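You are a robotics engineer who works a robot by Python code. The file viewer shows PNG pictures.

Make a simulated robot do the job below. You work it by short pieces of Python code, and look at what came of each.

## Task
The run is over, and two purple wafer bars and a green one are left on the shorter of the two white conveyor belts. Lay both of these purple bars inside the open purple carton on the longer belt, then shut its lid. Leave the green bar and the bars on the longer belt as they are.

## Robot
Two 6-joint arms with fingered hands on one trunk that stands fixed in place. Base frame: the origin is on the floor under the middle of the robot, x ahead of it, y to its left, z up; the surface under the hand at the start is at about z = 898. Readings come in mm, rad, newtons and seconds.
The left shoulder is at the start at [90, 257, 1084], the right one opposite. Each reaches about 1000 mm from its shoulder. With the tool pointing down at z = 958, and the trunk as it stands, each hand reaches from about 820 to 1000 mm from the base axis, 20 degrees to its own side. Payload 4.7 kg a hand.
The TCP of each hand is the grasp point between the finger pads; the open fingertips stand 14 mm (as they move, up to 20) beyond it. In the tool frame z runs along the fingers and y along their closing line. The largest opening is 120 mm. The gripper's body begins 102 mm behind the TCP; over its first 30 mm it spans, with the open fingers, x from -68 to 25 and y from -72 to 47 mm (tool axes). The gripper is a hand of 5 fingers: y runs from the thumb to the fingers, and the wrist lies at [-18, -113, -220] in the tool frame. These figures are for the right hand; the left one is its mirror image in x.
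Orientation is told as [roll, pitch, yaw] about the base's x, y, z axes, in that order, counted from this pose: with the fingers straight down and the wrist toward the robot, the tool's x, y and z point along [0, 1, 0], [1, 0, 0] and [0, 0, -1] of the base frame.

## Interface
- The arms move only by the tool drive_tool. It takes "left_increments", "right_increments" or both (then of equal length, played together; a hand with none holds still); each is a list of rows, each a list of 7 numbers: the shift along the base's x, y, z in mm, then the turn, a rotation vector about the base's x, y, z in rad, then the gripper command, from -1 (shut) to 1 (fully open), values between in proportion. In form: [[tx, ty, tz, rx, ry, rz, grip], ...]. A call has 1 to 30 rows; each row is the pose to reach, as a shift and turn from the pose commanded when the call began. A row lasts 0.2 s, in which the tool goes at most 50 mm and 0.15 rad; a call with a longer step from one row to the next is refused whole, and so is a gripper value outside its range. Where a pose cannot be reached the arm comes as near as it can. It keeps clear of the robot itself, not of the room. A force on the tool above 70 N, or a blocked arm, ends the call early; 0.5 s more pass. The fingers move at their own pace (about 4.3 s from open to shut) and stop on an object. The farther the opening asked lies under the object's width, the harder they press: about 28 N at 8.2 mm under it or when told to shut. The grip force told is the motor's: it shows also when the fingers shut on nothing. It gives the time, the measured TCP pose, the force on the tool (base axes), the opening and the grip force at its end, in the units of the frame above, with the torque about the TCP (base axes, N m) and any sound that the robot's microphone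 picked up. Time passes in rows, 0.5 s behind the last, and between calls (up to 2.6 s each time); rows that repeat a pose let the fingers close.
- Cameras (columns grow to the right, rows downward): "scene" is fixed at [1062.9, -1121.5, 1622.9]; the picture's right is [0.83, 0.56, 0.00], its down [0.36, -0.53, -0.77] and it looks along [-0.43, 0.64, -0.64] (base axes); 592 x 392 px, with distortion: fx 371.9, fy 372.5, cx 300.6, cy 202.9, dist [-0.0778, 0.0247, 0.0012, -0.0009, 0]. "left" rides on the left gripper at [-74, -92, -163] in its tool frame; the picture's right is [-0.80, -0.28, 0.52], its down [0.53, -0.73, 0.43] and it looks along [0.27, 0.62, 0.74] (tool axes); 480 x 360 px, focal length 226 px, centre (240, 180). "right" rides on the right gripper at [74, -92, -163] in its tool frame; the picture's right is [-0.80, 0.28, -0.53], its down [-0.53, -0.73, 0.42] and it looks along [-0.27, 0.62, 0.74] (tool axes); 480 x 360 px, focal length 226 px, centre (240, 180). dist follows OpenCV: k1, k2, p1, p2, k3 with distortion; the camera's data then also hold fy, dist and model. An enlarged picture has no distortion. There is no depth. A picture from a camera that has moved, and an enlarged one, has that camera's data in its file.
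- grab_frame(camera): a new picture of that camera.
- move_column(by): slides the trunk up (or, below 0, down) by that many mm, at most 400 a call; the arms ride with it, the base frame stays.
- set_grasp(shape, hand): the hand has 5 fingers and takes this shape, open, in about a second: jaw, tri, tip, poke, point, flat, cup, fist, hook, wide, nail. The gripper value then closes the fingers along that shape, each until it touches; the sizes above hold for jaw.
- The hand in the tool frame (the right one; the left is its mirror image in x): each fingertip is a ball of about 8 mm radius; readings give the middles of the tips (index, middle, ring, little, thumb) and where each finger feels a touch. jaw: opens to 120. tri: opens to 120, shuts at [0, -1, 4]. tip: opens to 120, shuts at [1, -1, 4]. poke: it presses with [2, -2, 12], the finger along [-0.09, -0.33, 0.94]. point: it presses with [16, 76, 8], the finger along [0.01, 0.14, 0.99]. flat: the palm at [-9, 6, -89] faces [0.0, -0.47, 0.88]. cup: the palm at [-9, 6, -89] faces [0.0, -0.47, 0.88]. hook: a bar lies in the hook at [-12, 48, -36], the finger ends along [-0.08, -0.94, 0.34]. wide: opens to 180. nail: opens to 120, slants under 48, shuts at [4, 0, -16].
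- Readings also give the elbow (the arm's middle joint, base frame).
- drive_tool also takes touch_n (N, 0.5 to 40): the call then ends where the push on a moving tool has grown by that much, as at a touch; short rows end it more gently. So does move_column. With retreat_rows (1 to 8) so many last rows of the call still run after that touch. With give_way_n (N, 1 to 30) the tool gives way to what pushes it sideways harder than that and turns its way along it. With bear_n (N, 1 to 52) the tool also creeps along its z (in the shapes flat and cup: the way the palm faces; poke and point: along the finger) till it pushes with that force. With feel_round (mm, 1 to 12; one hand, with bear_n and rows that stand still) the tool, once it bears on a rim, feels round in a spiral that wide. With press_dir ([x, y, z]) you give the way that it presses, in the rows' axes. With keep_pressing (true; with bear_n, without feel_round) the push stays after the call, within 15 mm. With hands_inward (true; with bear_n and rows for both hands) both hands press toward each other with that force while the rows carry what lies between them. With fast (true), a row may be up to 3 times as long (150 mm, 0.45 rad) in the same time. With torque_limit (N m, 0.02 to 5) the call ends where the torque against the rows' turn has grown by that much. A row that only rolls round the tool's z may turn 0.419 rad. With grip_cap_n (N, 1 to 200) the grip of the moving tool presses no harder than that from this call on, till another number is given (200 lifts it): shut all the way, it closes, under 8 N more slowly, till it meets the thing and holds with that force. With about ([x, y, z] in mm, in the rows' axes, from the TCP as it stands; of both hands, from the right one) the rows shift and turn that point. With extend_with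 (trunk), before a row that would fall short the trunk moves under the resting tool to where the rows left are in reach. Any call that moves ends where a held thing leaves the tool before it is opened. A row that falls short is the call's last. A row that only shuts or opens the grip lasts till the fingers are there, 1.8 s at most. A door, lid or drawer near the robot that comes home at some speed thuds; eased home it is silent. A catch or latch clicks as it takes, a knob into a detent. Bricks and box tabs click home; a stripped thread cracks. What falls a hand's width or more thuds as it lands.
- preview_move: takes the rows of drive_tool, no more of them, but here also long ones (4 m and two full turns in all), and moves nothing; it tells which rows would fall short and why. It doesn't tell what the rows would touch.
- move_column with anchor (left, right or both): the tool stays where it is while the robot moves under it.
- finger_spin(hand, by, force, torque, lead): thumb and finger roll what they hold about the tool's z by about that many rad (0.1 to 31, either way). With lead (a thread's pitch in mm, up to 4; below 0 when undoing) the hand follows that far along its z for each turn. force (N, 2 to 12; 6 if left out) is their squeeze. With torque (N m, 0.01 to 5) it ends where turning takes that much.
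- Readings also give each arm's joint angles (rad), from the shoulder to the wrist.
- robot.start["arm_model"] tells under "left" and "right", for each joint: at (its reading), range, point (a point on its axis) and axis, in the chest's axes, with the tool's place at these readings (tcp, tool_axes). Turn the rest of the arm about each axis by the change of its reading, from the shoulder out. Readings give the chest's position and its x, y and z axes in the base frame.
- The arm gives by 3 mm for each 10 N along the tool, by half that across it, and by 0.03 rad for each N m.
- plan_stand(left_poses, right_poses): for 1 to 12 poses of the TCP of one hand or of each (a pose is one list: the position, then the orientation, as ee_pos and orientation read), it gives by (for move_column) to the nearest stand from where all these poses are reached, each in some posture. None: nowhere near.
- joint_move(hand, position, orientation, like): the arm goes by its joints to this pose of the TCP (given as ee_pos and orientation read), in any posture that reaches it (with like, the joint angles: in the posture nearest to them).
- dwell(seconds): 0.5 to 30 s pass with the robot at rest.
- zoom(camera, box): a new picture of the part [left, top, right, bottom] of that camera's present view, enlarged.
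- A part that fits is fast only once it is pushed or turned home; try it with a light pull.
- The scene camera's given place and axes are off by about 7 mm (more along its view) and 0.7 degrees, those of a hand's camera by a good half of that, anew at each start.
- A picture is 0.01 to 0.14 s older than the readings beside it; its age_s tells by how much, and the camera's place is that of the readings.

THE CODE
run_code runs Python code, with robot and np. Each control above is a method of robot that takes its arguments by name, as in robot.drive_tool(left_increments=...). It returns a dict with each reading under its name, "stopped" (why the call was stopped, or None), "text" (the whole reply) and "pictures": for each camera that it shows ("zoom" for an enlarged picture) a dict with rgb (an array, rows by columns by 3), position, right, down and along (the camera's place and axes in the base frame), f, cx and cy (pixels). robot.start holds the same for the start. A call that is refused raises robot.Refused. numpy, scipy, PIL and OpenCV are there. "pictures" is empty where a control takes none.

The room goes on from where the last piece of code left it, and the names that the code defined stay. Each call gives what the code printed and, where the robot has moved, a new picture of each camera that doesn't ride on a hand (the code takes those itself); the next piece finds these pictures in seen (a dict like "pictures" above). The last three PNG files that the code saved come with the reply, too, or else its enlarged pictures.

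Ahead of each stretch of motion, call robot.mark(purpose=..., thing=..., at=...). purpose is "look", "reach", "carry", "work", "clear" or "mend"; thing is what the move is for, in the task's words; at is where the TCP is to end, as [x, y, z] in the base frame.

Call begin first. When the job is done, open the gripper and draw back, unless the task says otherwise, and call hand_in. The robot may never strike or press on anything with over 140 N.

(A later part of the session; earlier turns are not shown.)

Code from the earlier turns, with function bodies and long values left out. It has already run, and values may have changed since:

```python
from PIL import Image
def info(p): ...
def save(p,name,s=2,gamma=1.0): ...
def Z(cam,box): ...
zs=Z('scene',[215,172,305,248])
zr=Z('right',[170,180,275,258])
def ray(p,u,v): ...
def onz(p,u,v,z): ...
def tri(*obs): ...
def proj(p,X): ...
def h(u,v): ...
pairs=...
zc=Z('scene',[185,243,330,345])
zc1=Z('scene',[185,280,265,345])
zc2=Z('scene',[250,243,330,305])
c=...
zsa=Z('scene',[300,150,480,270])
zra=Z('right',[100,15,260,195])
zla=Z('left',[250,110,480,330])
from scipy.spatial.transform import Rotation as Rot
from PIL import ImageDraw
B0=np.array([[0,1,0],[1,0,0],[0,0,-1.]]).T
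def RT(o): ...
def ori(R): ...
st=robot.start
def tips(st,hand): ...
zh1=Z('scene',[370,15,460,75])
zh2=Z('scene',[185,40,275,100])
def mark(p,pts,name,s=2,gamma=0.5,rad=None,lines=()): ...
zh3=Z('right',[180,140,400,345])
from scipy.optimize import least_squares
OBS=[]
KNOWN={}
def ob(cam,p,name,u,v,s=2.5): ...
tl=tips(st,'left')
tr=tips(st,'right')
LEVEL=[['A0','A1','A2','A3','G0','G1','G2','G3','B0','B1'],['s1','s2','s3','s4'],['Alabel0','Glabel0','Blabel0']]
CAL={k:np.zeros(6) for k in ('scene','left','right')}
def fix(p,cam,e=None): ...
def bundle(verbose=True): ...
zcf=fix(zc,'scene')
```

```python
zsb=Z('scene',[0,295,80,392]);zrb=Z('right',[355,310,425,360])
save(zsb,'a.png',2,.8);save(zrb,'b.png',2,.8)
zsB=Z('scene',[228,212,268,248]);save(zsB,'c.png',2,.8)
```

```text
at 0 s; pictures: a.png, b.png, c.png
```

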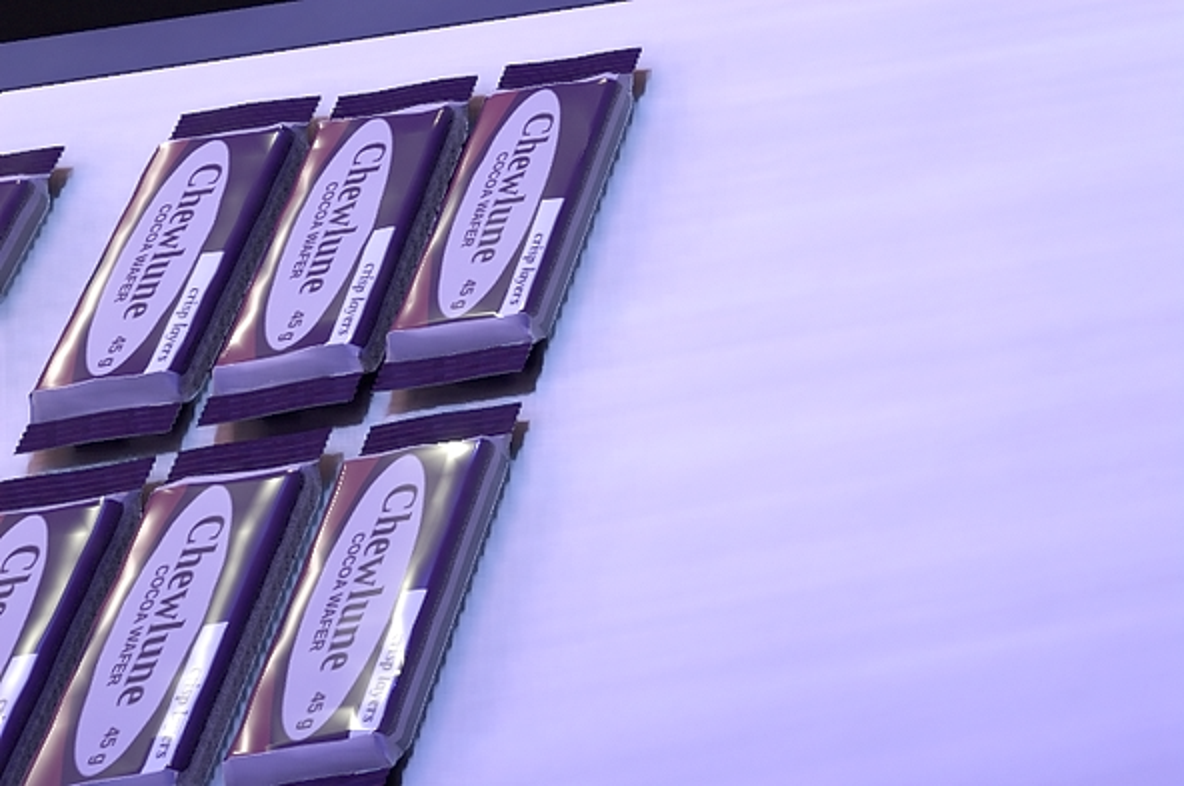

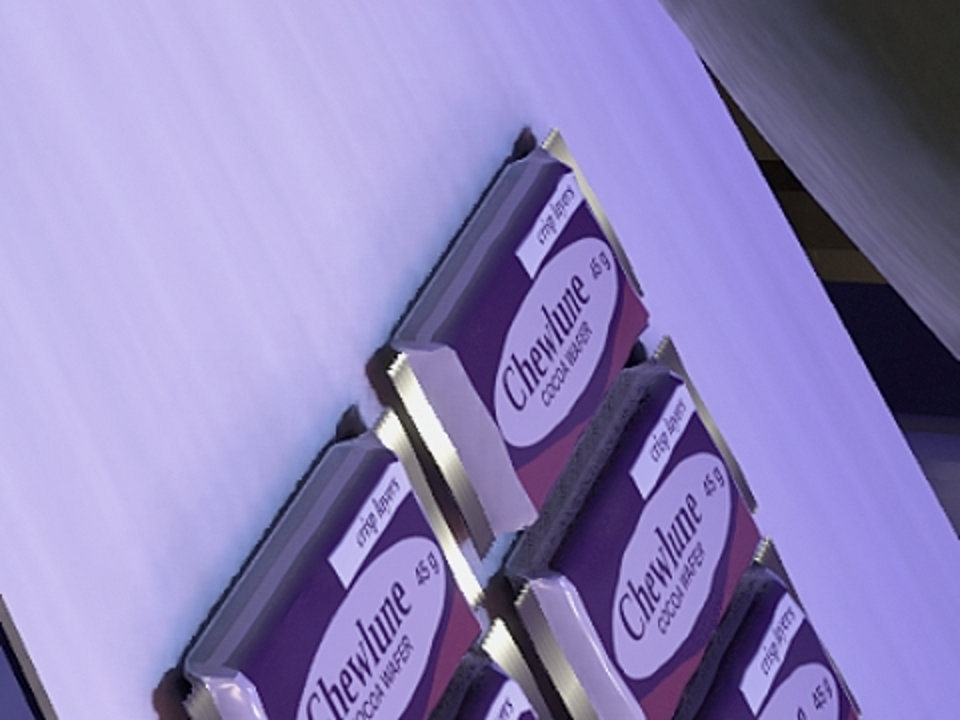

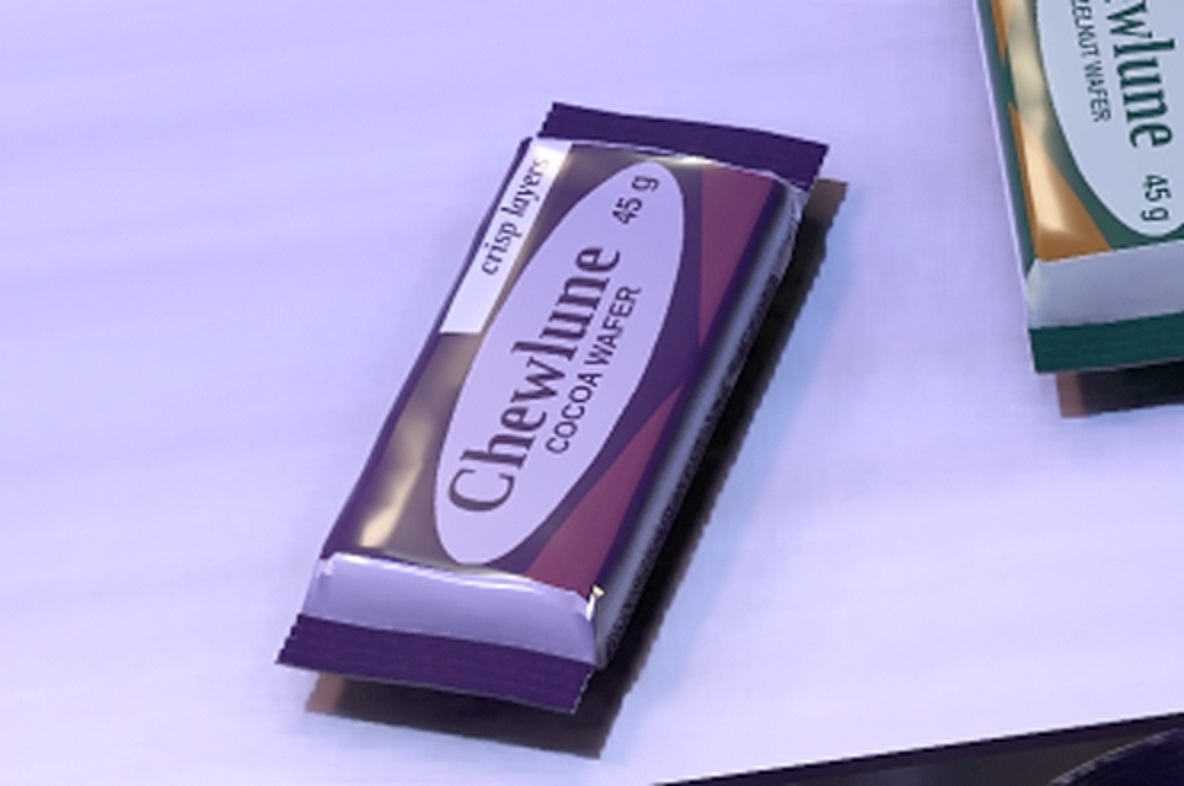

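```python
for n,a,b in [('Ll1',(542,199),(346,588)),('Ll2',(405,590),(531,278)),('Ll3',(205,624),(643,500)),('Lf1',(521,402),(387,369)),('Lf2',(522,368),(390,408)),('Lf3',(641,47),(186,699))]:
    ob('scene',zsb,n,*a,3.5);ob('right',zrb,n,*b,3.5)
# shadow corners on belt
for n,a,b in [('shB',(590,499),(679,318))]:
    ob('scene',zs,n,*a,4);ob('right',zr,n,*b,4)
ob('scene',zsb,'shL',529,421,5);ob('right',zrb,'shL',366,364,5)
LEVEL+= [['Ll1','Ll2','Ll3'],['Lf1','Lf2','Lf3']]
P=bundle()
```

```text
scene [ 0.86 -0.38 -1.05] [-0.92 -0.22 -0.01]
left [ 3.84 -2.76 -2.7 ] [ 0.23  0.31 -0.15]
right [-0.73 -2.2   1.13] [ 0.4  -0.2  -0.07]
A0 [ 372.18 -448.37  909.74] [1.52 1.36 1.73]
A1 [ 389.81 -415.28  909.64] [1.47 1.39 1.72]
A2 [ 480.9  -464.81  909.36] [1.43 1.4  1.68]
A3 [ 463.28 -497.52  909.08] [1.48 1.4  1.71]
Alabel0 [ 433.49 -447.48  915.34] [1.46 1.37 1.68]
B0 [ 492.93 -566.45  909.07] [1.55 1.44 1.71]
B1 [ 527.75 -552.4   908.96] [1.55 1.46 1.72]
Blabel0 [ 519.49 -609.75  915.55] [1.6  1.46 1.69]
G0 [ 503.94 -497.7   910.08] [1.48 1.45 1.74]
G1 [ 530.52 -471.14  909.95] [1.45 1.47 1.71]
G2 [ 603.83 -544.79  909.29] [1.56 1.55 1.71]
G3 [ 577.13 -571.    909.5 ] [1.56 1.5  1.7 ]
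Glabel0 [ 563.19 -514.65  915.47] [1.47 1.46 1.68]
Lf1 [  421.55 -1100.87   909.82] [2.81 2.49 2.63]
Lf2 [  412.92 -1096.26   910.85] [2.79 2.46 2.55]
Lf3 [  341.73 -1022.35   910.82] [2.66 2.34 2.46]
Ll1 [  372.86 -1066.36   916.91] [2.74 2.38 2.57]
Ll2 [  453.23 -1144.41   916.78] [2.9  2.54 2.68]
Ll3 [  420.43 -1176.94   916.64] [2.99 2.66 2.71]
k1 [ 979.91 -301.81  832.24] [5.25 3.04 6.19]
k2 [1011.26 -277.64  833.22] [5.85 3.11 6.48]
k3 [ 957.04 -335.05  831.73] [4.84 3.02 5.98]
r1 [1029.6  -263.68  897.03] [1.99 3.03 2.84]
r2 [1041.63 -276.59  897.36] [2.   2.98 2.8 ]
s1 [ 675.4  -192.1   934.73] [1.58 2.28 2.02]
s2 [ 747.28 -119.53  934.84] [1.66 2.59 2.06]
s3 [ 813.82 -186.47  934.67] [1.68 2.51 2.06]
s4 [ 743.31 -259.92  934.78] [1.57 2.24 2.02]
shB [ 528.84 -551.28  901.72] [1.79 1.66 2.03]
shL [  422.56 -1102.69   902.93] [2.89 2.58 2.78]
rms 0.2969620254872708 []
at 0 s; pictures: none, as the robot has not moved
```

```python
ZB=901.5
zcf=fix(zc,'scene');zc1f=fix(zc1,'scene');zc2f=fix(zc2,'scene');zsf=fix(zs,'scene')
def carton_pts(q):
    cx,cy,yaw,D,W,H,th,Ll,ft,fw,fo,t=q
    a=np.array([np.cos(yaw),np.sin(yaw),0]);b=np.array([-np.sin(yaw),np.cos(yaw),0]);z=np.array([0,0,1.]);C=np.array([cx,cy,ZB])
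    f=lambda x,y,h_: C+a*x+b*y+z*h_
    ld=-a*np.cos(th)+z*np.sin(th); ln=a*np.sin(th)+z*np.cos(th) # outward normal
    Hn=f(D/2,0,H)
    return dict(FLt=f(-D/2,-W/2,H),FRt=f(-D/2,W/2,H),BLt=f(D/2,-W/2,H),BRt=f(D/2,W/2,H),BLb=f(D/2,-W/2,0),BRb=f(D/2,W/2,0),FLb=f(-D/2,-W/2,0),FRb=f(-D/2,W/2,0),
      LL=Hn+ld*Ll-b*W/2+ln*t,LR=Hn+ld*Ll+b*W/2+ln*t,TL=Hn+ld*(Ll-fo)-b*fw/2-ln*ft,TR=Hn+ld*(Ll-fo)+b*fw/2-ln*ft)
def r_(q):
    pp=carton_pts(q);return np.r_[np.concatenate([proj(zcf,pp[k])-h(*c[k]) for k in c]),(q[7]-q[3])/1,(q[10]-4)/1,(q[11]-2.5)]
s=least_squares(r_,[675,-760,-.39,130,224,35,2.0,130,20,205,4,2.5]);Q=s.x;print(Q,np.degrees(Q[[2,6]]),s.fun)
CP=carton_pts(Q);print(CP)
for k in 'AG':
    X=np.array([P[k+str(i)] for i in range(4)]);d=X[2]+X[3]-X[0]-X[1];print(k,X.mean(0),np.degrees(np.arctan2(d[1],d[0])))
X=np.array([onz(zsf,*h(*a),909.2) for a in [(450,462),(581,482),(461,751),(319,727)]]);d=X[2]+X[3]-X[0]-X[1];print('B',X,X.mean(0),np.degrees(np.arctan2(d[1],d[0])))
for n,pp,uv,z in [('innerFL',zc1f,(231,120),ZB+Q[5]),('outerFL',zc1f,(208,114),ZB+Q[5]),('notch',zcf,(392,222),ZB+Q[5]),('notch',zcf,(500,171),ZB+Q[5])]:
    print(n,onz(pp,*h(*uv),z))
print(onz(zc2f,*h(439,90),ZB+Q[5]),[onz(zc2f,*h(445,200),ZB+t) for t in (2,3,4,5)])
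```

```text
[ 676.42 -762.28   -0.39  130.12  224.89   35.54    1.99  130.38   11.44
  209.77    3.83    2.49] [-22.37 114.23] [-0.12 -0.65 -0.38  0.95 -0.48  0.47  0.24 -0.79 -0.66  0.87  0.72 -0.6
  0.1  -0.07  1.12 -0.65 -0.39  0.39 -0.35 -0.38  0.11  0.59  0.26 -0.17
 -0.01]
{'FLt': array([ 573.46, -841.49,  937.04]), 'FRt': array([ 659.06, -633.54,  937.04]), 'BLt': array([ 693.78, -891.02,  937.04]), 'BRt': array([ 779.39, -683.07,  937.04]), 'BLb': array([ 693.78, -891.02,  901.5 ]), 'BRb': array([ 779.39, -683.07,  901.5 ]), 'FLb': array([ 573.46, -841.49,  901.5 ]), 'FRb': array([ 659.06, -633.54,  901.5 ]), 'LL': array([ 745.37, -912.26, 1054.92]), 'LR': array([ 830.97, -704.3 , 1054.92]), 'TL': array([ 735.05, -899.84, 1057.14]), 'TR': array([ 814.9 , -705.86, 1057.14])}
A [ 426.55 -456.49  909.46] -28.440147554972025
G [ 553.86 -521.16  909.71] -45.08730136373173
B [[ 493.39 -566.85  909.2 ]
 [ 528.44 -552.77  909.2 ]
 [ 567.24 -648.1   909.2 ]
 [ 531.7  -662.22  909.2 ]] [ 530.19 -607.49  909.2 ] -67.98370502539167
innerFL [ 578.11 -840.22  937.04]
outerFL [ 573.45 -841.73  937.04]
notch [ 611.81 -755.9   937.04]
notch [ 626.02 -721.54  937.04]
[ 661.33 -637.42  937.04] [array([ 660.72, -636.94,  903.5 ]), array([ 661.27, -637.62,  904.5 ]), array([ 661.83, -638.29,  905.5 ]), array([ 662.39, -638.96,  906.5 ])]
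at 0 s; pictures: none, as the robot has not moved
```

```python
AM=st['arm_model']['right'];CH=np.array(st['chest position']);CA=np.array(st['chest axes']).T
q0=np.array(AM['at']);rng=np.array(AM['range']);idx=[0,1,3,4,5,6]
def fk(q,dz=0,pts=False):
    R=np.eye(3);t=np.zeros(3);J=[]
    for i in range(7):
        p=np.array(AM['point'][i]);J.append(R@p+t)
        if i==2: continue
        Ri=Rot.from_rotvec(np.array(AM['axis'][i])*(q[i]-q0[i])).as_matrix()
        t=R@(p-Ri@p)+t;R=R@Ri
    f=lambda x: CH+CA@x+[0,0,dz]
    out=(f(R@np.array(AM['tcp'])+t),CA@R@np.array(AM['tool_axes']).T)
    return out+([f(j) for j in J],) if pts else out
def ik(p,R,qs,dz=0):
    def r(x):
        q=np.zeros(7);q[idx]=x;pp,RR=fk(q,dz);return np.r_[pp-p,300*Rot.from_matrix(RR@R.T).as_rotvec()]
    s=least_squares(r,np.clip(qs[idx],rng[idx,0]+1e-4,rng[idx,1]-1e-4),bounds=(rng[idx,0],rng[idx,1]));q=np.zeros(7);q[idx]=s.x
    return q,np.linalg.norm(s.fun)
print(fk(q0))
def Ry(deg,tilt=0): return Rot.from_euler('z',deg,degrees=True).as_matrix()@Rot.from_euler('y',tilt,degrees=True).as_matrix()@B0
from scipy.spatial.transform import Slerp
def track(way,q=None,dz=0,n=8):
    q=q0.copy() if q is None else q;p,R=fk(q,dz)
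    for name,p2,R2 in way:
        sl=Slerp([0,1],Rot.from_matrix([R,R2]));em=0
        for t in np.linspace(0,1,n+1)[1:]:
            q,e=ik(p+(np.array(p2)-p)*t,sl(t).as_matrix(),q,dz);em=max(em,e)
        p,R=np.array(p2),R2;print(name,q,'err %.1f/%.1f'%(e,em),'elbow',fk(q,dz,True)[2][3])
    return q
ya=Q[2];ca=np.array([np.cos(ya),np.sin(ya),0]);cb=np.array([-np.sin(ya),np.cos(ya),0]);CC=np.array([Q[0],Q[1],0])
def box(a,b,z): return CC+ca*a+cb*b+[0,0,z]
A=np.array([426.5,-456.5,920]);B=np.array([530.2,-607.5,920])
print('opt1');track([('A',A,Ry(-118.4)),('box',box(0,-10,925),Ry(-112.4)),('B',B,Ry(-158)),('box',box(0,60,925),Ry(-112.4))])
print('opt2');track([('A',A,Ry(61.6)),('box',box(0,-53,925),Ry(-22.4)),('B',B,Ry(22)),('box',box(0,53,925),Ry(-22.4))])
print('opt3');track([('A',A,Ry(61.6)),('box',box(0,-10,925),Ry(67.6)),('B',B,Ry(22)),('box',box(0,60,925),Ry(67.6))])
```

```text
(array([ 302.82, -408.78, 1220.29]), array([[-0.,  1.,  0.],
       [ 1.,  0., -0.],
       [-0.,  0., -1.]]))
opt1
A [-0.29  2.57  0.    2.28  1.94 -1.14  2.71] err 81.2/81.2 elbow [ 174.82 -505.3  1391.62]
box [-0.88  2.57  0.    1.24  2.17 -0.85  1.81] err 123.6/123.6 elbow [ 285.77 -533.89 1299.14]
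B [-0.65  2.57  0.    1.6   2.37 -1.31  2.65] err 95.1/120.6 elbow [ 249.57 -520.48 1342.51]
box [-0.78  2.57  0.    1.4   2.1  -0.82  1.93] err 153.6/153.6 elbow [ 270.42 -527.42 1320.08]
opt2
A [-0.06  1.92  0.    2.05  2.34 -0.91 -0.85] err 15.5/61.7 elbow [ 103.47 -668.31 1197.75]
box [-0.94  2.5   0.    1.17  2.86 -0.36 -0.2 ] err 50.2/50.2 elbow [ 273.7  -559.18 1279.67]
B [-0.32  2.07  0.    1.7   2.42 -0.62 -0.6 ] err 0.0/42.2 elbow [ 121.95 -645.24 1244.98]
box [-0.87  2.57  0.    1.32  2.86 -0.27 -0.11] err 43.6/43.6 elbow [ 283.9  -533.02 1301.96]
opt3
A [-0.06  1.92  0.    2.05  2.34 -0.91 -0.85] err 15.5/61.7 elbow [ 103.47 -668.31 1197.75]
box [ 1.28  1.14  0.    0.17  1.04 -1.85 -1.82] err 62.3/62.3 elbow [ 374.66 -581.01 1113.07]
B [ 1.36  1.15  0.    0.03  0.97 -1.82 -1.18] err 172.4/172.4 elbow [ 375.4  -575.9  1138.78]
box [ 1.32  1.06  0.    0.17  1.03 -1.84 -1.75] err 40.2/145.8 elbow [ 399.35 -557.45 1113.16]
at 0 s; pictures: none, as the robot has not moved
```

```python
import time
AX=np.array(AM['axis']);AX[idx]/=np.linalg.norm(AX[idx],axis=1)[:,None];PT=np.array(AM['point']);TA=np.array(AM['tool_axes']).T;TC=np.array(AM['tcp'])
KS=[np.array([[0,-a[2],a[1]],[a[2],0,-a[0]],[-a[1],a[0],0]]) for a in AX];KS2=[k@k for k in KS];I3=np.eye(3)
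def fk2(q,dz=0):
    R=CA;t=CH+[0,0,dz];J=[];W=[]
    for i in idx:
        p=PT[i];J.append(R@p+t);W.append(R@AX[i]);d=q[i]-q0[i]
        Ri=I3+np.sin(d)*KS[i]+(1-np.cos(d))*KS2[i];t=R@(p-Ri@p)+t;R=R@Ri
    return R@TC+t,R@TA,np.array(J),np.array(W)
def lg(R):
    v=np.array([R[2,1]-R[1,2],R[0,2]-R[2,0],R[1,0]-R[0,1]])/2;s=np.linalg.norm(v);c_=(np.trace(R)-1)/2
    return v*(np.arctan2(s,c_)/s if s>1e-9 else 1)
def ik(p,R,qs,dz=0,it=40):
    q=qs.copy()
    for k in range(it):
        pp,RR,J,W=fk2(q,dz);e=np.r_[p-pp,300*lg(R@RR.T)];n=np.linalg.norm(e)
        if n<0.05: break
        Jm=np.r_[np.cross(W,pp-J).T,300*W.T]
        d=np.linalg.solve(Jm.T@Jm+(20+n)*np.eye(6),Jm.T@e);d*=min(1,0.5/np.abs(d).max())
        q[idx]=np.clip(q[idx]+d,rng[idx,0],rng[idx,1])
    return q,n
rs=np.random.RandomState(0);SEEDS=[rng[:,0]+(rng[:,1]-rng[:,0])*rs.rand(7) for _ in range(25)]
def allik(p,R,dz):
    out=[]
    for s_ in SEEDS:
        q,e=ik(np.array(p,float),R,s_,dz)
        if e<1 and not any(np.abs(q-o).max()<.1 for o in out): out.append(q)
    return out
t0=time.time()
for dz in (0,120,240,360):
    print('dz',dz)
    for n,p,y in [('A',A,61.6),('A',A,-118.4),('B',B,22),('B',B,-158),('box-53',box(0,-53,925),-22.4),('box53',box(0,53,925),-22.4),('box0',box(0,0,925),67.6),('box65',box(0,65,925),67.6),('box0',box(0,0,925),-112.4)]:
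        print(' ',n,y,*[q[idx] for q in allik(p,Ry(y),dz)])
print(time.time()-t0)
print(robot.plan_stand(right_poses=[[*A,0,0,1.075],[*B,0,0,.384],[*box(0,-53,925),0,0,-.39],[*box(0,53,925),0,0,-.39]])['text'])
```

```text
dz 0
  A 61.6
  A -118.4
  B 22 [ 0.02  1.77  1.72  1.95 -0.93 -0.29] [ 0.02  1.77  1.72 -1.2   0.93  2.85] [-0.32  2.07  1.7   2.42 -0.62 -0.6 ]
  B -158
  box-53 -22.4 [ 0.76  1.26  0.97  0.98 -1.4  -0.  ]
  box53 -22.4 [ 0.78  1.15  1.21 -2.3   1.52 -2.92] [ 0.78  1.15  1.21  0.85 -1.52  0.22]
  box0 67.6
  box65 67.6
  box0 -112.4 [ 1.14  0.9   0.72 -0.15 -1.96  1.31]
dz 120
  A 61.6 [-0.1   1.56  2.11 -1.22  0.97  2.43] [-0.1   1.56  2.11  1.92 -0.97 -0.71] [-0.7   2.27  2.07  0.08  0.42  1.26]
  A -118.4
  B 22 [ 0.01  1.48  1.75  1.64 -0.96 -0.25] [-0.89  2.35  1.69 -2.53 -0.37 -1.84] [-0.89  2.35  1.69  0.61  0.37  1.31]
  B -158
  box-53 -22.4 [ 0.58  1.18  0.99  0.99 -1.21  0.01]
  box53 -22.4 [ 0.6   1.07  1.23 -2.33  1.34 -2.9 ] [ 0.6   1.07  1.23  0.81 -1.34  0.24]
  box0 67.6
  box65 67.6
  box0 -112.4 [ 0.96  0.85  0.74 -0.08 -1.85  1.43]
dz 240
  A 61.6 [-0.09  1.17  2.02 -1.54  1.17  2.38] [-0.09  1.17  2.02  1.6  -1.17 -0.76]
  A -118.4
  B 22 [ 0.    1.21  1.67  1.42 -0.99 -0.35]
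  B -158
  box-53 -22.4 [ 0.5   1.05  0.87  0.95 -1.02 -0.07]
  box53 -22.4 [ 0.5   0.94  1.13 -2.4   1.14 -2.95] [ 0.5   0.94  1.13  0.74 -1.14  0.19]
  box0 67.6
  box65 67.6
  box0 -112.4 [ 0.9   0.77  0.56 -0.09 -1.61  1.54]
dz 360
  A 61.6 [-0.11  0.88  1.84  1.4  -1.25 -0.97]
  A -118.4
  B 22 [ 0.02  0.97  1.48  1.29 -0.96 -0.56]
  B -158
  box-53 -22.4 [ 0.57  0.91  0.51  0.99 -0.77 -0.33]
  box53 -22.4 [ 0.49  0.81  0.89  0.69 -0.9   0.07]
  box0 67.6
  box65 67.6
  box0 -112.4
3.1328177452087402
by: 100.0
at 0 s; pictures: scene
```

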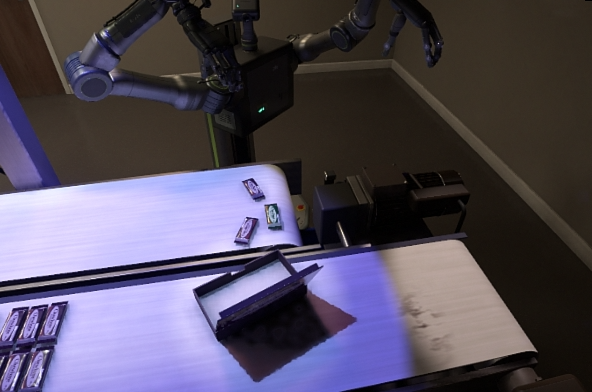

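```python
def track(way,q,dz,n=12):
    q=q.copy();p,R=fk2(q,dz)[:2]
    for name,p2,R2 in way:
        sl=Slerp([0,1],Rot.from_matrix([R,R2]));em=0;mg=9;dq=0
        for t in np.linspace(0,1,n+1)[1:]:
            qn,e=ik(p+(np.array(p2)-p)*t,sl(t).as_matrix(),q,dz);em=max(em,e);dq=max(dq,np.abs(qn-q).max());q=qn
            mg=min(mg,np.minimum(q-rng[:,0],rng[:,1]-q)[idx].min())
        p,R=np.array(p2),R2;print('  ',name,q[idx],'err %.1f margin %.2f dq %.2f'%(em,mg,dq),'elbow',fk2(q,dz)[2][2])
    return q
up=lambda z: np.array([0,0,z])
p0,R0_=fk2(q0)[:2]
for dz in (140,180,220):
    q=q0.copy()
    for d in np.linspace(0,dz,10): q,e=ik(p0,R0_,q,d)
    print(dz,'anchored',q[idx],e)
    way=[('preA',A+up(70),Ry(61.6)),('A',A,Ry(61.6)),('preA',A+up(70),Ry(61.6)),('box',box(0,-53,985),Ry(-22.4)),('box',box(0,-53,925),Ry(-22.4)),('B',B,Ry(22)),('box',box(0,53,925),Ry(-22.4)),('lid',box(70,20,1090),Ry(-22.4)),('lid',box(70,20,1040),Ry(-22.4)),('lid90',box(0,20,1050),Ry(-22.4)),('lid0',box(-118,0,955),Ry(-22.4))]
    track(way,q if e<1 else q0,dz)
```

```text
140 anchored [ 1.1   1.77  2.51  1.9  -1.75  1.07] 85.96239401991475
   preA [-0.23  1.88  2.1   2.26 -0.74 -0.91] err 96.4 margin 0.16 dq 1.04 elbow [  98.46 -675.71 1315.63]
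   A [-0.09  1.49  2.1   1.85 -1.01 -0.7 ] err 0.0 margin 0.41 dq 0.10 elbow [  86.98 -692.89 1154.59]
   preA [-0.23  1.88  2.1   2.26 -0.75 -0.91] err 0.0 margin 0.41 dq 0.09 elbow [  98.35 -675.89 1315.07]
   box [-1.15  2.57  0.79  2.86 -0.56 -0.67] err 260.5 margin 0.00 dq 0.22 elbow [ 313.61 -552.1  1380.28]
   box [-1.15  2.57  0.84  2.86 -0.45 -0.77] err 293.3 margin 0.00 dq 0.01 elbow [ 313.61 -552.1  1380.28]
   B [-0.96  2.43  1.54  2.86 -0.49 -1.79] err 330.1 margin 0.00 dq 0.11 elbow [ 257.04 -579.07 1407.67]
   box [-1.15  2.57  1.06  2.86 -0.31 -0.74] err 342.1 margin 0.00 dq 0.14 elbow [ 313.61 -552.1  1380.28]
   lid [-1.15  2.57  0.48  2.86 -0.85 -0.39] err 268.0 margin 0.00 dq 0.07 elbow [ 313.61 -552.1  1380.28]
   lid [-1.15  2.57  0.57  2.86 -0.73 -0.44] err 272.9 margin 0.00 dq 0.01 elbow [ 313.61 -552.1  1380.28]
   lid90 [-1.11  2.57  0.97  2.86 -0.54 -0.49] err 264.0 margin 0.00 dq 0.04 elbow [ 310.75 -549.45 1388.84]
   lid0 [-0.95  2.41  1.55  2.78 -0.05 -0.18] err 168.1 margin 0.00 dq 0.17 elbow [ 249.71 -584.26 1406.85]
180 anchored [ 0.95  1.98  2.51  1.88 -1.51  1.1 ] 110.52373112178927
   preA [-0.11  1.61  2.11  1.96 -0.94 -0.72] err 96.4 margin 0.11 dq 0.84 elbow [  89.26 -694.3  1245.24]
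   A [-0.09  1.35  2.08  1.74 -1.08 -0.7 ] err 0.0 margin 0.41 dq 0.03 elbow [  82.98 -683.86 1136.87]
   preA [-0.11  1.61  2.11  1.96 -0.94 -0.72] err 0.0 margin 0.41 dq 0.03 elbow [  89.27 -694.3  1245.17]
   box [ 0.58  1.18  0.99  0.99 -1.21  0.01] err 0.0 margin 0.48 dq 0.16 elbow [ 259.07 -641.83 1131.34]
   box [ 0.53  1.12  0.95  0.97 -1.11 -0.01] err 0.0 margin 0.81 dq 0.01 elbow [ 257.15 -633.27 1102.1 ]
   B [ 0.    1.34  1.72  1.52 -0.98 -0.29] err 0.0 margin 0.79 dq 0.10 elbow [ 104.47 -682.47 1135.46]
   box [ 0.54  1.01  1.19  0.78 -1.24  0.23] err 0.0 margin 0.77 dq 0.06 elbow [ 276.35 -608.61 1067.47]
   lid [ 1.03  1.06  0.7   0.71 -1.34 -0.09] err 0.0 margin 0.66 dq 0.07 elbow [ 372.98 -582.59 1202.36]
   lid [ 0.94  1.03  0.72  0.73 -1.28 -0.07] err 0.0 margin 0.66 dq 0.01 elbow [ 364.66 -584.44 1172.08]
   lid90 [ 0.67  1.16  1.17  0.89 -1.39  0.18] err 0.0 margin 0.62 dq 0.05 elbow [ 282.76 -633.02 1142.17]
   lid0 [ 0.11  1.35  1.61  1.05 -1.11  0.52] err 0.0 margin 0.63 dq 0.05 elbow [ 129.56 -682.01 1144.65]
220 anchored [ 0.66  2.1   2.51  1.77 -1.22  1.13] 128.13250621048707
   preA [-0.09  1.45  2.1   1.82 -1.03 -0.69] err 103.9 margin 0.00 dq 0.83 elbow [  86.1  -691.28 1219.32]
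   A [-0.09  1.23  2.04  1.64 -1.14 -0.73] err 0.0 margin 0.42 dq 0.02 elbow [  77.93 -669.19 1126.74]
   preA [-0.09  1.45  2.1   1.82 -1.03 -0.69] err 0.0 margin 0.42 dq 0.02 elbow [  86.1  -691.28 1219.32]
   box [ 0.54  1.14  0.97  0.97 -1.15 -0.  ] err 0.0 margin 0.49 dq 0.16 elbow [ 257.2  -636.61 1151.66]
   box [ 0.51  1.07  0.9   0.96 -1.05 -0.04] err 0.0 margin 0.87 dq 0.01 elbow [ 259.09 -625.15 1123.89]
   B [ 0.    1.25  1.69  1.45 -0.99 -0.33] err 0.0 margin 0.83 dq 0.10 elbow [ 104.1  -671.9  1137.95]
   box [ 0.51  0.97  1.16  0.75 -1.18  0.21] err 0.0 margin 0.83 dq 0.07 elbow [ 274.08 -599.91 1088.55]
   lid [ 0.96  1.04  0.72  0.73 -1.29 -0.07] err 0.0 margin 0.68 dq 0.06 elbow [ 366.13 -584.4  1217.77]
   lid [ 0.89  1.01  0.72  0.74 -1.22 -0.07] err 0.0 margin 0.68 dq 0.01 elbow [ 360.06 -583.01 1191.01]
   lid90 [ 0.61  1.13  1.17  0.88 -1.33  0.19] err 0.0 margin 0.68 dq 0.05 elbow [ 275.75 -630.62 1161.22]
   lid0 [ 0.1   1.28  1.59  0.99 -1.09  0.49] err 0.0 margin 0.69 dq 0.05 elbow [ 129.24 -673.88 1152.5 ]
at 0 s; pictures: none, as the robot has not moved
```

```python
robot.mark(purpose='reach',thing='first purple wafer bar',at=[426.5,-456.5,975])
r=robot.move_column(by=200)
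r=robot.set_grasp(shape='tri',hand='right');print(r['text']);cur=r
DZ=r['chest position'][2]-CH[2]
qc=np.array(r['right_joint angles']);qa,e=ik(A+up(55),Ry(61.6),np.array([-.09,1.45,0,2.1,1.82,-1.03,-.69]),DZ)
for t in np.linspace(0,1,11):
    p,R,J,W=fk2(qc+(qa-qc)*t,DZ);print(p,np.degrees(ori(R)),J[2],np.linalg.svd(np.r_[np.cross(W,p-J).T,300*W.T])[1][-1].round(1))
```

```text
time: 3.8
left_ee_pos: [721.6, -96.1, 1471.1]
left_orientation: [0.0, 0.002, 0.0]
left_contact_force: [0.0, -0.1, -0.2]
left_ft_torque: [-0.01, 0.0, 0.01]
left_grip_width: 119.5
left_grasp_force: 0.1
left_shape: jaw
left_fingertips: [[-7.5, 68.1, 4.1], [13.3, 67.0, 4.8], [33.1, 68.4, 0.0], [51.5, 67.5, -21.8], [-0.1, -69.8, 3.0]]
left_joint angles: [2.049, 0.021, 0.0, 0.63, 0.19, -1.946, 0.534]
left_elbow: [439.5, 77.1, 1456.7]
right_ee_pos: [305.5, -413.1, 1418.2]
right_orientation: [0.004, 0.0, 0.0]
right_contact_force: [-0.6, 0.8, -0.4]
right_ft_torque: [-0.02, -0.01, 0.02]
right_grip_width: 118.7
right_grasp_force: 0.0
right_shape: tri
right_fingertips: [[9.8, 67.5, 4.0], [-9.8, 67.4, 5.6], [-30.8, -8.5, -58.7], [-43.2, -10.6, -67.1], [0.2, -68.8, 2.5]]
right_joint angles: [1.101, 2.07, 0.0, 2.161, 2.173, -1.684, 0.817]
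right_elbow: [28.6, -643.2, 1453.3]
trunk travel left (down, up): [-729.0, 211.0]
chest position: [4.3, -3.8, 1252.0]
chest axes: [[1.0, 0.0, -0.003], [0.0, 1.0, 0.0026], [0.003, -0.0026, 1.0]]
[ 302.1  -408.83 1419.69] [-0.09 -0.07  0.03] [  30.44 -643.18 1451.82] 21.5
[ 335.74 -411.29 1391.81] [-1.52  3.06  8.32] [  58.5  -650.13 1443.92] 12.7
[ 366.33 -414.66 1358.47] [-1.88  5.6  16.39] [  83.58 -657.35 1430.03] 4.0
[ 393.11 -418.75 1320.13] [-1.45  7.34 24.16] [ 104.63 -664.61 1410.78] 4.3
[ 415.35 -423.38 1277.4 ] [-0.56  8.17 31.55] [ 120.75 -671.68 1386.97] 12.5
[ 432.42 -428.4  1231.02] [ 0.46  8.11 38.39] [ 131.2  -678.27 1359.53] 20.5
[ 443.82 -433.69 1181.81] [ 1.33  7.25 44.56] [ 135.43 -684.04 1329.53] 28.3
[ 449.15 -439.16 1130.66] [ 1.82  5.77 49.97] [ 133.1  -688.67 1298.11] 36.2
[ 448.13 -444.79 1078.51] [ 1.8   3.91 54.59] [ 124.08 -691.81 1266.45] 44.1
[ 440.6  -450.56 1026.31] [ 1.19  1.91 58.45] [ 108.47 -693.1  1235.74] 52.2
[ 426.5 -456.5  975. ] [ 0.   0.  61.6] [  86.59 -692.23 1207.14] 60.4
at 4 s; pictures: scene
```

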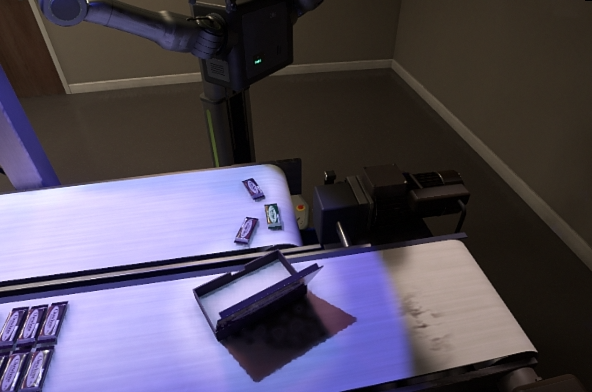

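```python
def pose(r): return np.array(r['right_ee_pos']),RT(r['right_orientation'])
def G(w): return w/60.-1
pc,Rc=pose(cur);pm,Rm=fk2(qc,DZ)[:2]
rows=[]
N=16
for i in range(1,N+1):
    t=i/N;t=0.5*t+0.5*(3*t*t-2*t**3)
    p,R=fk2(qc+(qa-qc)*t,DZ)[:2];p=p+(pc-pm)*(1-t)
    rows.append([*(p-pc),*lg(R@Rc.T),G(56)])
rows=np.array(rows);print(np.linalg.norm(np.diff(rows[:,:3],axis=0),axis=1).max(),np.linalg.norm(np.diff(rows[:,3:6],axis=0),axis=1).max())
ext=[[*(p-pc),*lg(R@Rc.T),0] for p,R in [(A,Ry(61.6)),(A+up(50),Ry(61.6)),(box(0,-53,985),Ry(-22.4)),(box(0,-53,925),Ry(-22.4))]]
pv=robot.preview_move(right_increments=rows.tolist()+ext);print(pv['text'],pv.keys())
R1=robot.grab_frame(camera='right')['pictures']['right'];save(R1,'a.png',2,.7)
```

```text
39.27165437129606 0.09753050965058088
every row is in reach
right fingertips at the last pose, as now bent (base frame): [[722.0, -825.0, 922.0], [714.0, -844.0, 921.0], [636.0, -833.0, 986.0], [629.0, -844.0, 993.0], [592.0, -782.0, 924.0]] dict_keys(['stopped', 'text', 'every row is in reach', 'right fingertips at the last pose, as now bent (base frame)', 'pictures'])
at 4 s; pictures: scene, a.png
```

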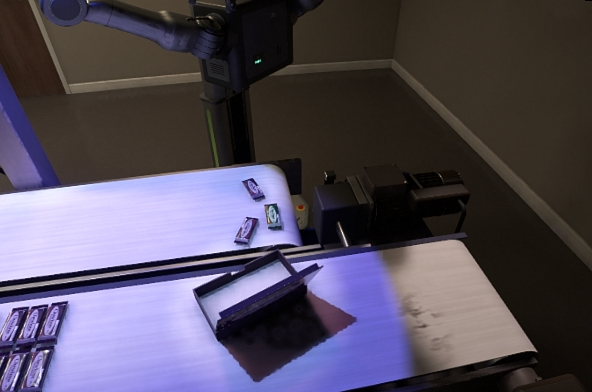

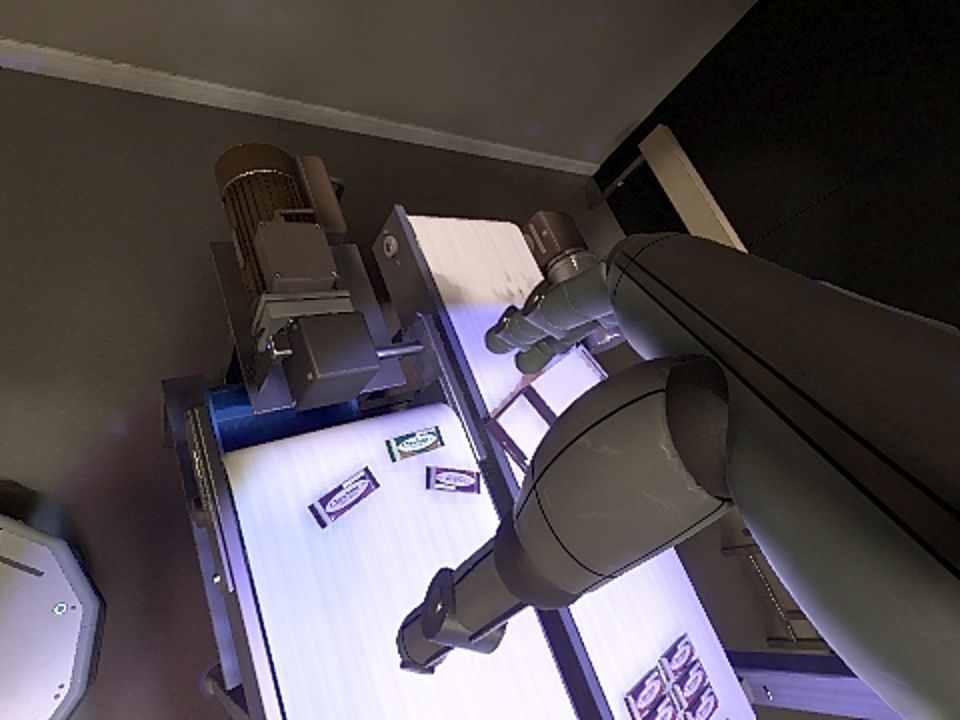

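```python
zr2=Z('right',[236,165,316,245]);save(zr2,'a.png',2,.6)
zr3=Z('right',[150,200,246,272]);save(zr3,'b.png',2,.9)
mark(fix(zr2,'right'),list(CP.values()),'c.png',gamma=.6)
```

```text
at 4 s; pictures: a.png, b.png, c.png
```

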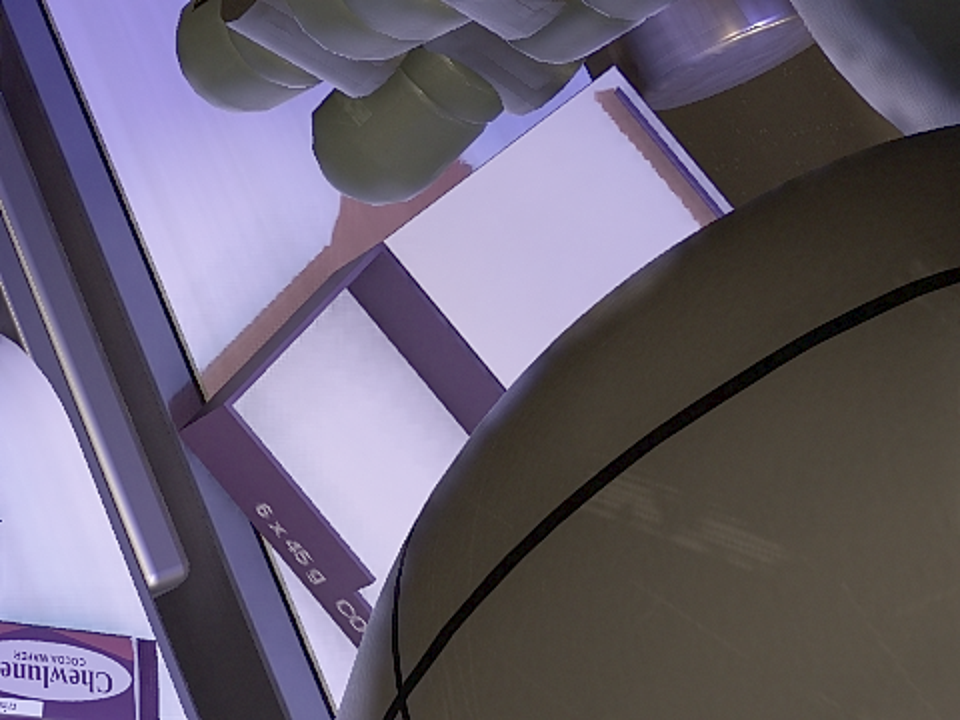

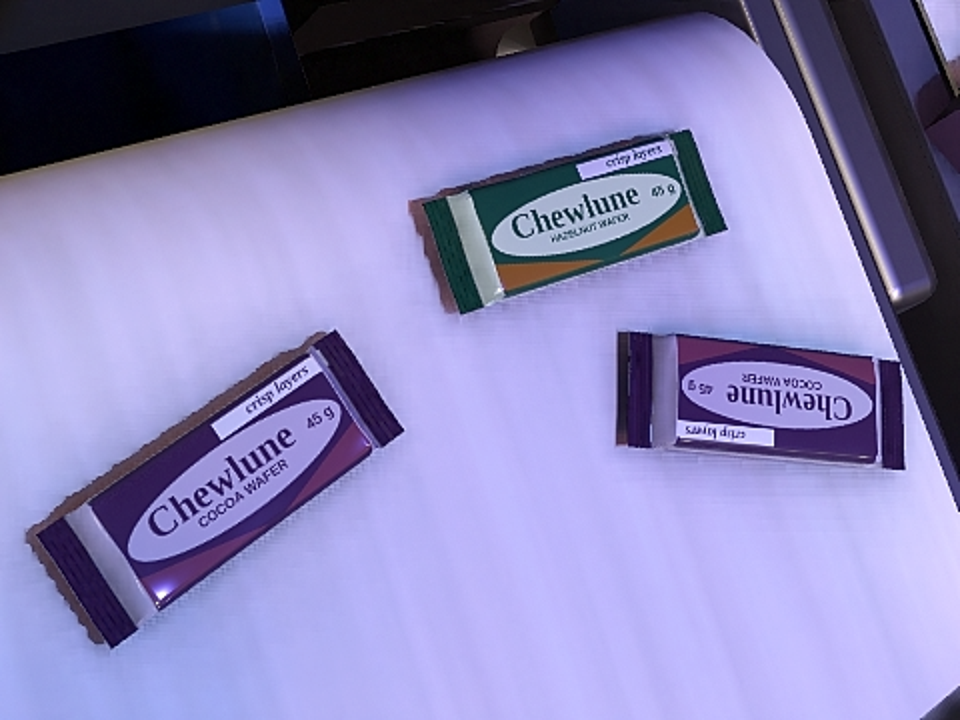

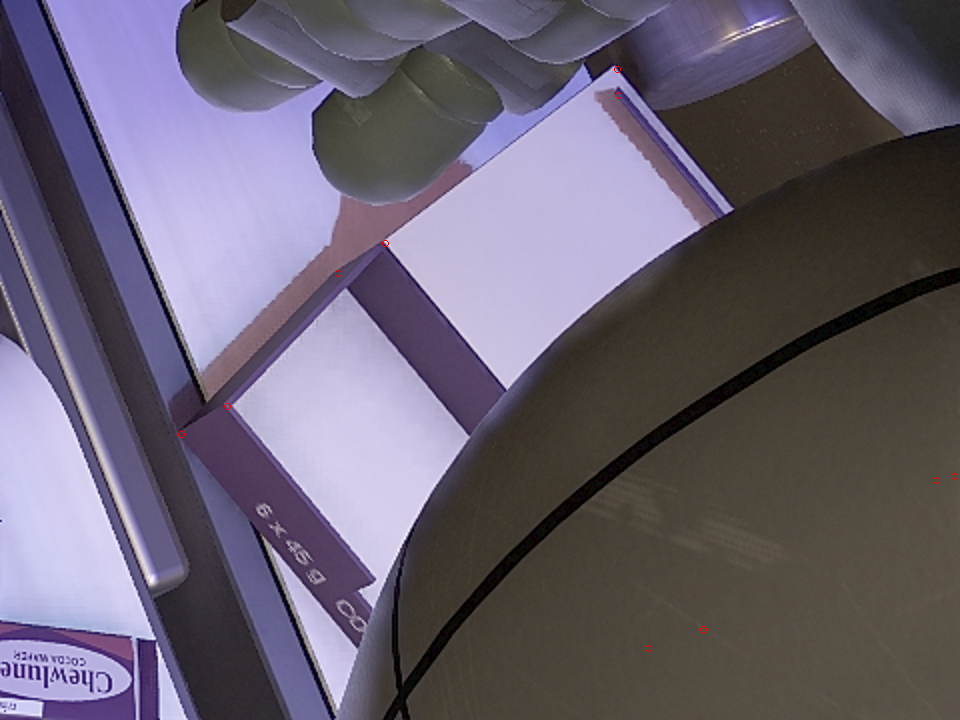

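```python
for n,uv in dict(A0=(112,649),A1=(36,535),A2=(334,331),A3=(404,431),G0=(462,315),G1=(422,202),G2=(690,129),G3=(727,230),B0=(630,447),B1=(629,331),B2=(902,361),B3=(905,470),Alabel0=(221,441),Glabel0=(582,180),Blabel0=(774,430)).items(): ob('right',zr3,n,*uv)
ob('scene',zs,'B2',461,751);ob('scene',zs,'B3',319,727)
def show(r):
    print('t',r['time'],'stopped',r['stopped'])
    for k in r:
        if k.startswith('right') or k in('chest position',) or (k not in st and k!='pictures' and not k.startswith('left')): print(' ',k,r[k])
cur=robot.drive_tool(right_increments=rows.tolist());show(cur)
R2=robot.grab_frame(camera='right')['pictures']['right'];save(R2,'a.png',2,.8)
```

```text
t 7.3 stopped None
  right_ee_pos [448.1, -447.2, 1055.6]
  right_orientation [0.019, 0.049, 0.987]
  right_contact_force [-1.1, 0.0, 0.6]
  right_ft_torque [0.03, 0.0, -0.03]
  right_grip_width 55.7
  right_grasp_force 0.2
  right_shape tri
  right_fingertips [[9.8, 35.4, 5.4], [-9.2, 36.0, 5.4], [-29.1, -9.0, -65.5], [-43.3, -8.4, -74.2], [0.1, -37.3, 4.3]]
  right_joint angles [-0.48, 2.26, 0.0, 2.089, 2.824, -0.464, -1.297]
  right_elbow [164.8, -607.5, 1492.5]
  right hand out of reach, approached as far as the arm can row 13 (row 13: joint 4 at its end (1 is at the shoulder); short by 7.0 mm and 0.017 rad)
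  right joints allow a turn about the tool's z of [0.0, 0.0]
  chest position [3.8, -2.9, 1251.3]
at 7 s; pictures: scene, a.png
```

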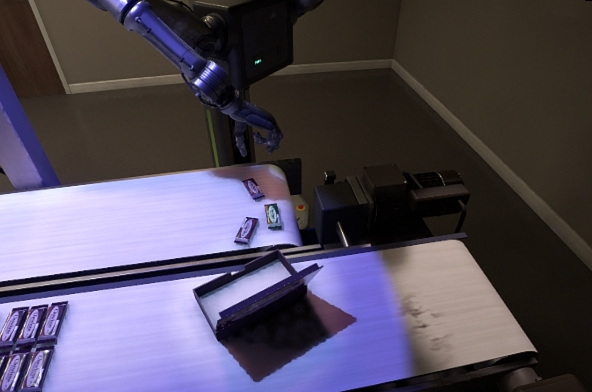

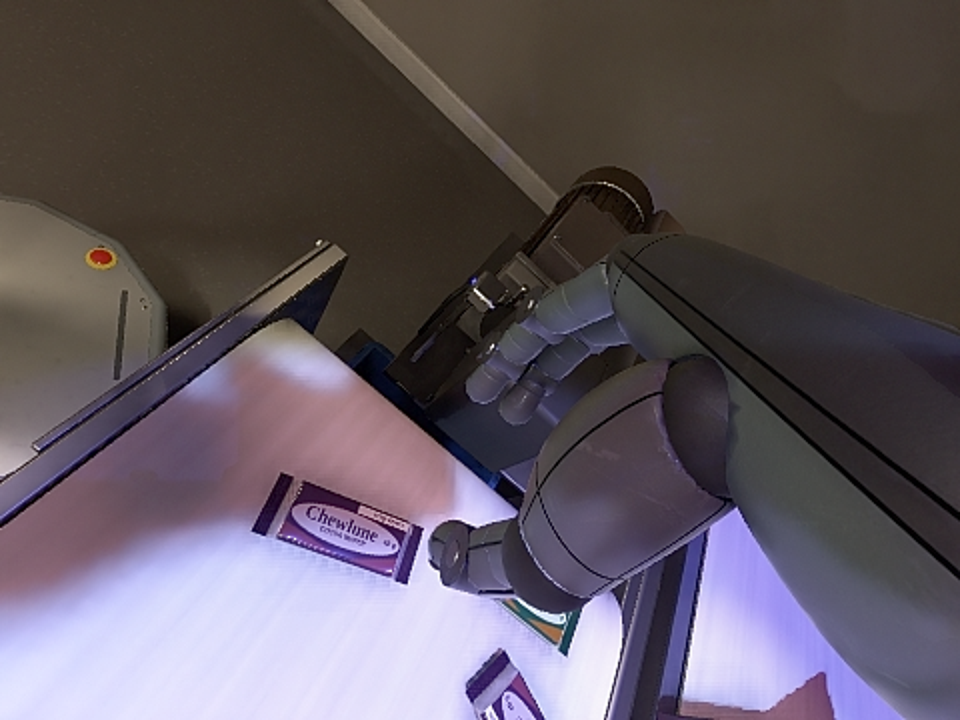

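```python
zr4=Z('right',[118,228,222,300]);save(zr4,'a.png',2,.9)
qc=np.array(cur['right_joint angles'])
for hh in (35,55):
    qa,e=ik(A+up(hh),Ry(61.6),np.array([-.09,1.45,0,2.1,1.82,-1.03,-.69]),DZ);print(hh,qa)
    for t in np.linspace(0,1,11):
        p,R,J,W=fk2(qc+(qa-qc)*t,DZ);print(p,np.degrees(ori(R)),J[2])
for i in range(4): print(proj(fix(zr4,'right'),P['A%d'%i])*2)
zh4=Z('scene',[228,115,292,160]);mark(fix(zh4,'scene'),tips(cur,'right'),'b.png',rad=8,gamma=.6)
```

```text
35 [-0.09  1.4   0.    2.09  1.78 -1.06 -0.69]
[ 445.43 -444.36 1057.73] [ 0.86  2.8  56.52] [ 164.37 -605.42 1494.38]
[ 435.49 -446.87 1055.67] [ 1.8   1.23 58.08] [ 145.29 -625.49 1471.64]
[ 426.51 -449.73 1051.16] [ 2.45  0.02 59.53] [ 128.18 -643.32 1445.96]
[ 418.9  -452.72 1044.31] [ 2.84 -0.85 60.82] [ 113.31 -658.74 1417.64]
[ 413.06 -455.59 1035.32] [ 2.97 -1.4  61.9 ] [ 100.9  -671.59 1387.03]
[ 409.28 -458.08 1024.44] [ 2.88 -1.65 62.73] [  91.13 -681.73 1354.51]
[ 407.79 -459.96 1012.02] [ 2.58 -1.65 63.26] [  84.13 -689.04 1320.48]
[ 408.76 -460.95  998.44] [ 2.12 -1.43 63.45] [  79.98 -693.41 1285.35]
[ 412.23 -460.85  984.12] [ 1.51 -1.04 63.25] [  78.71 -694.75 1249.55]
[ 418.18 -459.42  969.5 ] [ 0.8  -0.55 62.64] [  80.3  -693.01 1213.53]
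[ 426.5 -456.5  955. ] [-0.   0.  61.6] [  84.68 -688.14 1177.72]
55 [-0.09  1.47  0.    2.1   1.84 -1.02 -0.69]
[ 445.43 -444.36 1057.73] [ 0.86  2.8  56.52] [ 164.37 -605.42 1494.38]
[ 436.3  -446.08 1056.75] [ 1.75  1.35 57.95] [ 146.52 -623.87 1473.82]
[ 428.04 -448.2  1053.65] [ 2.39  0.22 59.28] [ 130.48 -640.48 1450.66]
[ 421.   -450.56 1048.5 ] [ 2.77 -0.6  60.47] [ 116.47 -655.09 1425.15]
[ 415.52 -452.95 1041.47] [ 2.93 -1.13 61.49] [ 104.68 -667.58 1397.59]
[ 411.87 -455.17 1032.76] [ 2.86 -1.38 62.29] [  95.27 -677.84 1368.26]
[ 410.29 -457.01 1022.65] [ 2.6  -1.41 62.82] [  88.35 -685.75 1337.51]
[ 410.91 -458.26 1011.47] [ 2.16 -1.23 63.05] [  84.   -691.22 1305.67]
[ 413.83 -458.71  999.56] [ 1.56 -0.91 62.95] [  82.27 -694.16 1273.08]
[ 419.05 -458.18  987.28] [ 0.83 -0.48 62.47] [  83.15 -694.51 1240.12]
[ 426.5 -456.5  975. ] [ 0.   0.  61.6] [  86.59 -692.23 1207.14]
[ 67.11 387.16]
[206.99 111.82]
[865.07 374.31]
[785.36 636.9 ]
at 7 s; pictures: a.png, b.png
```

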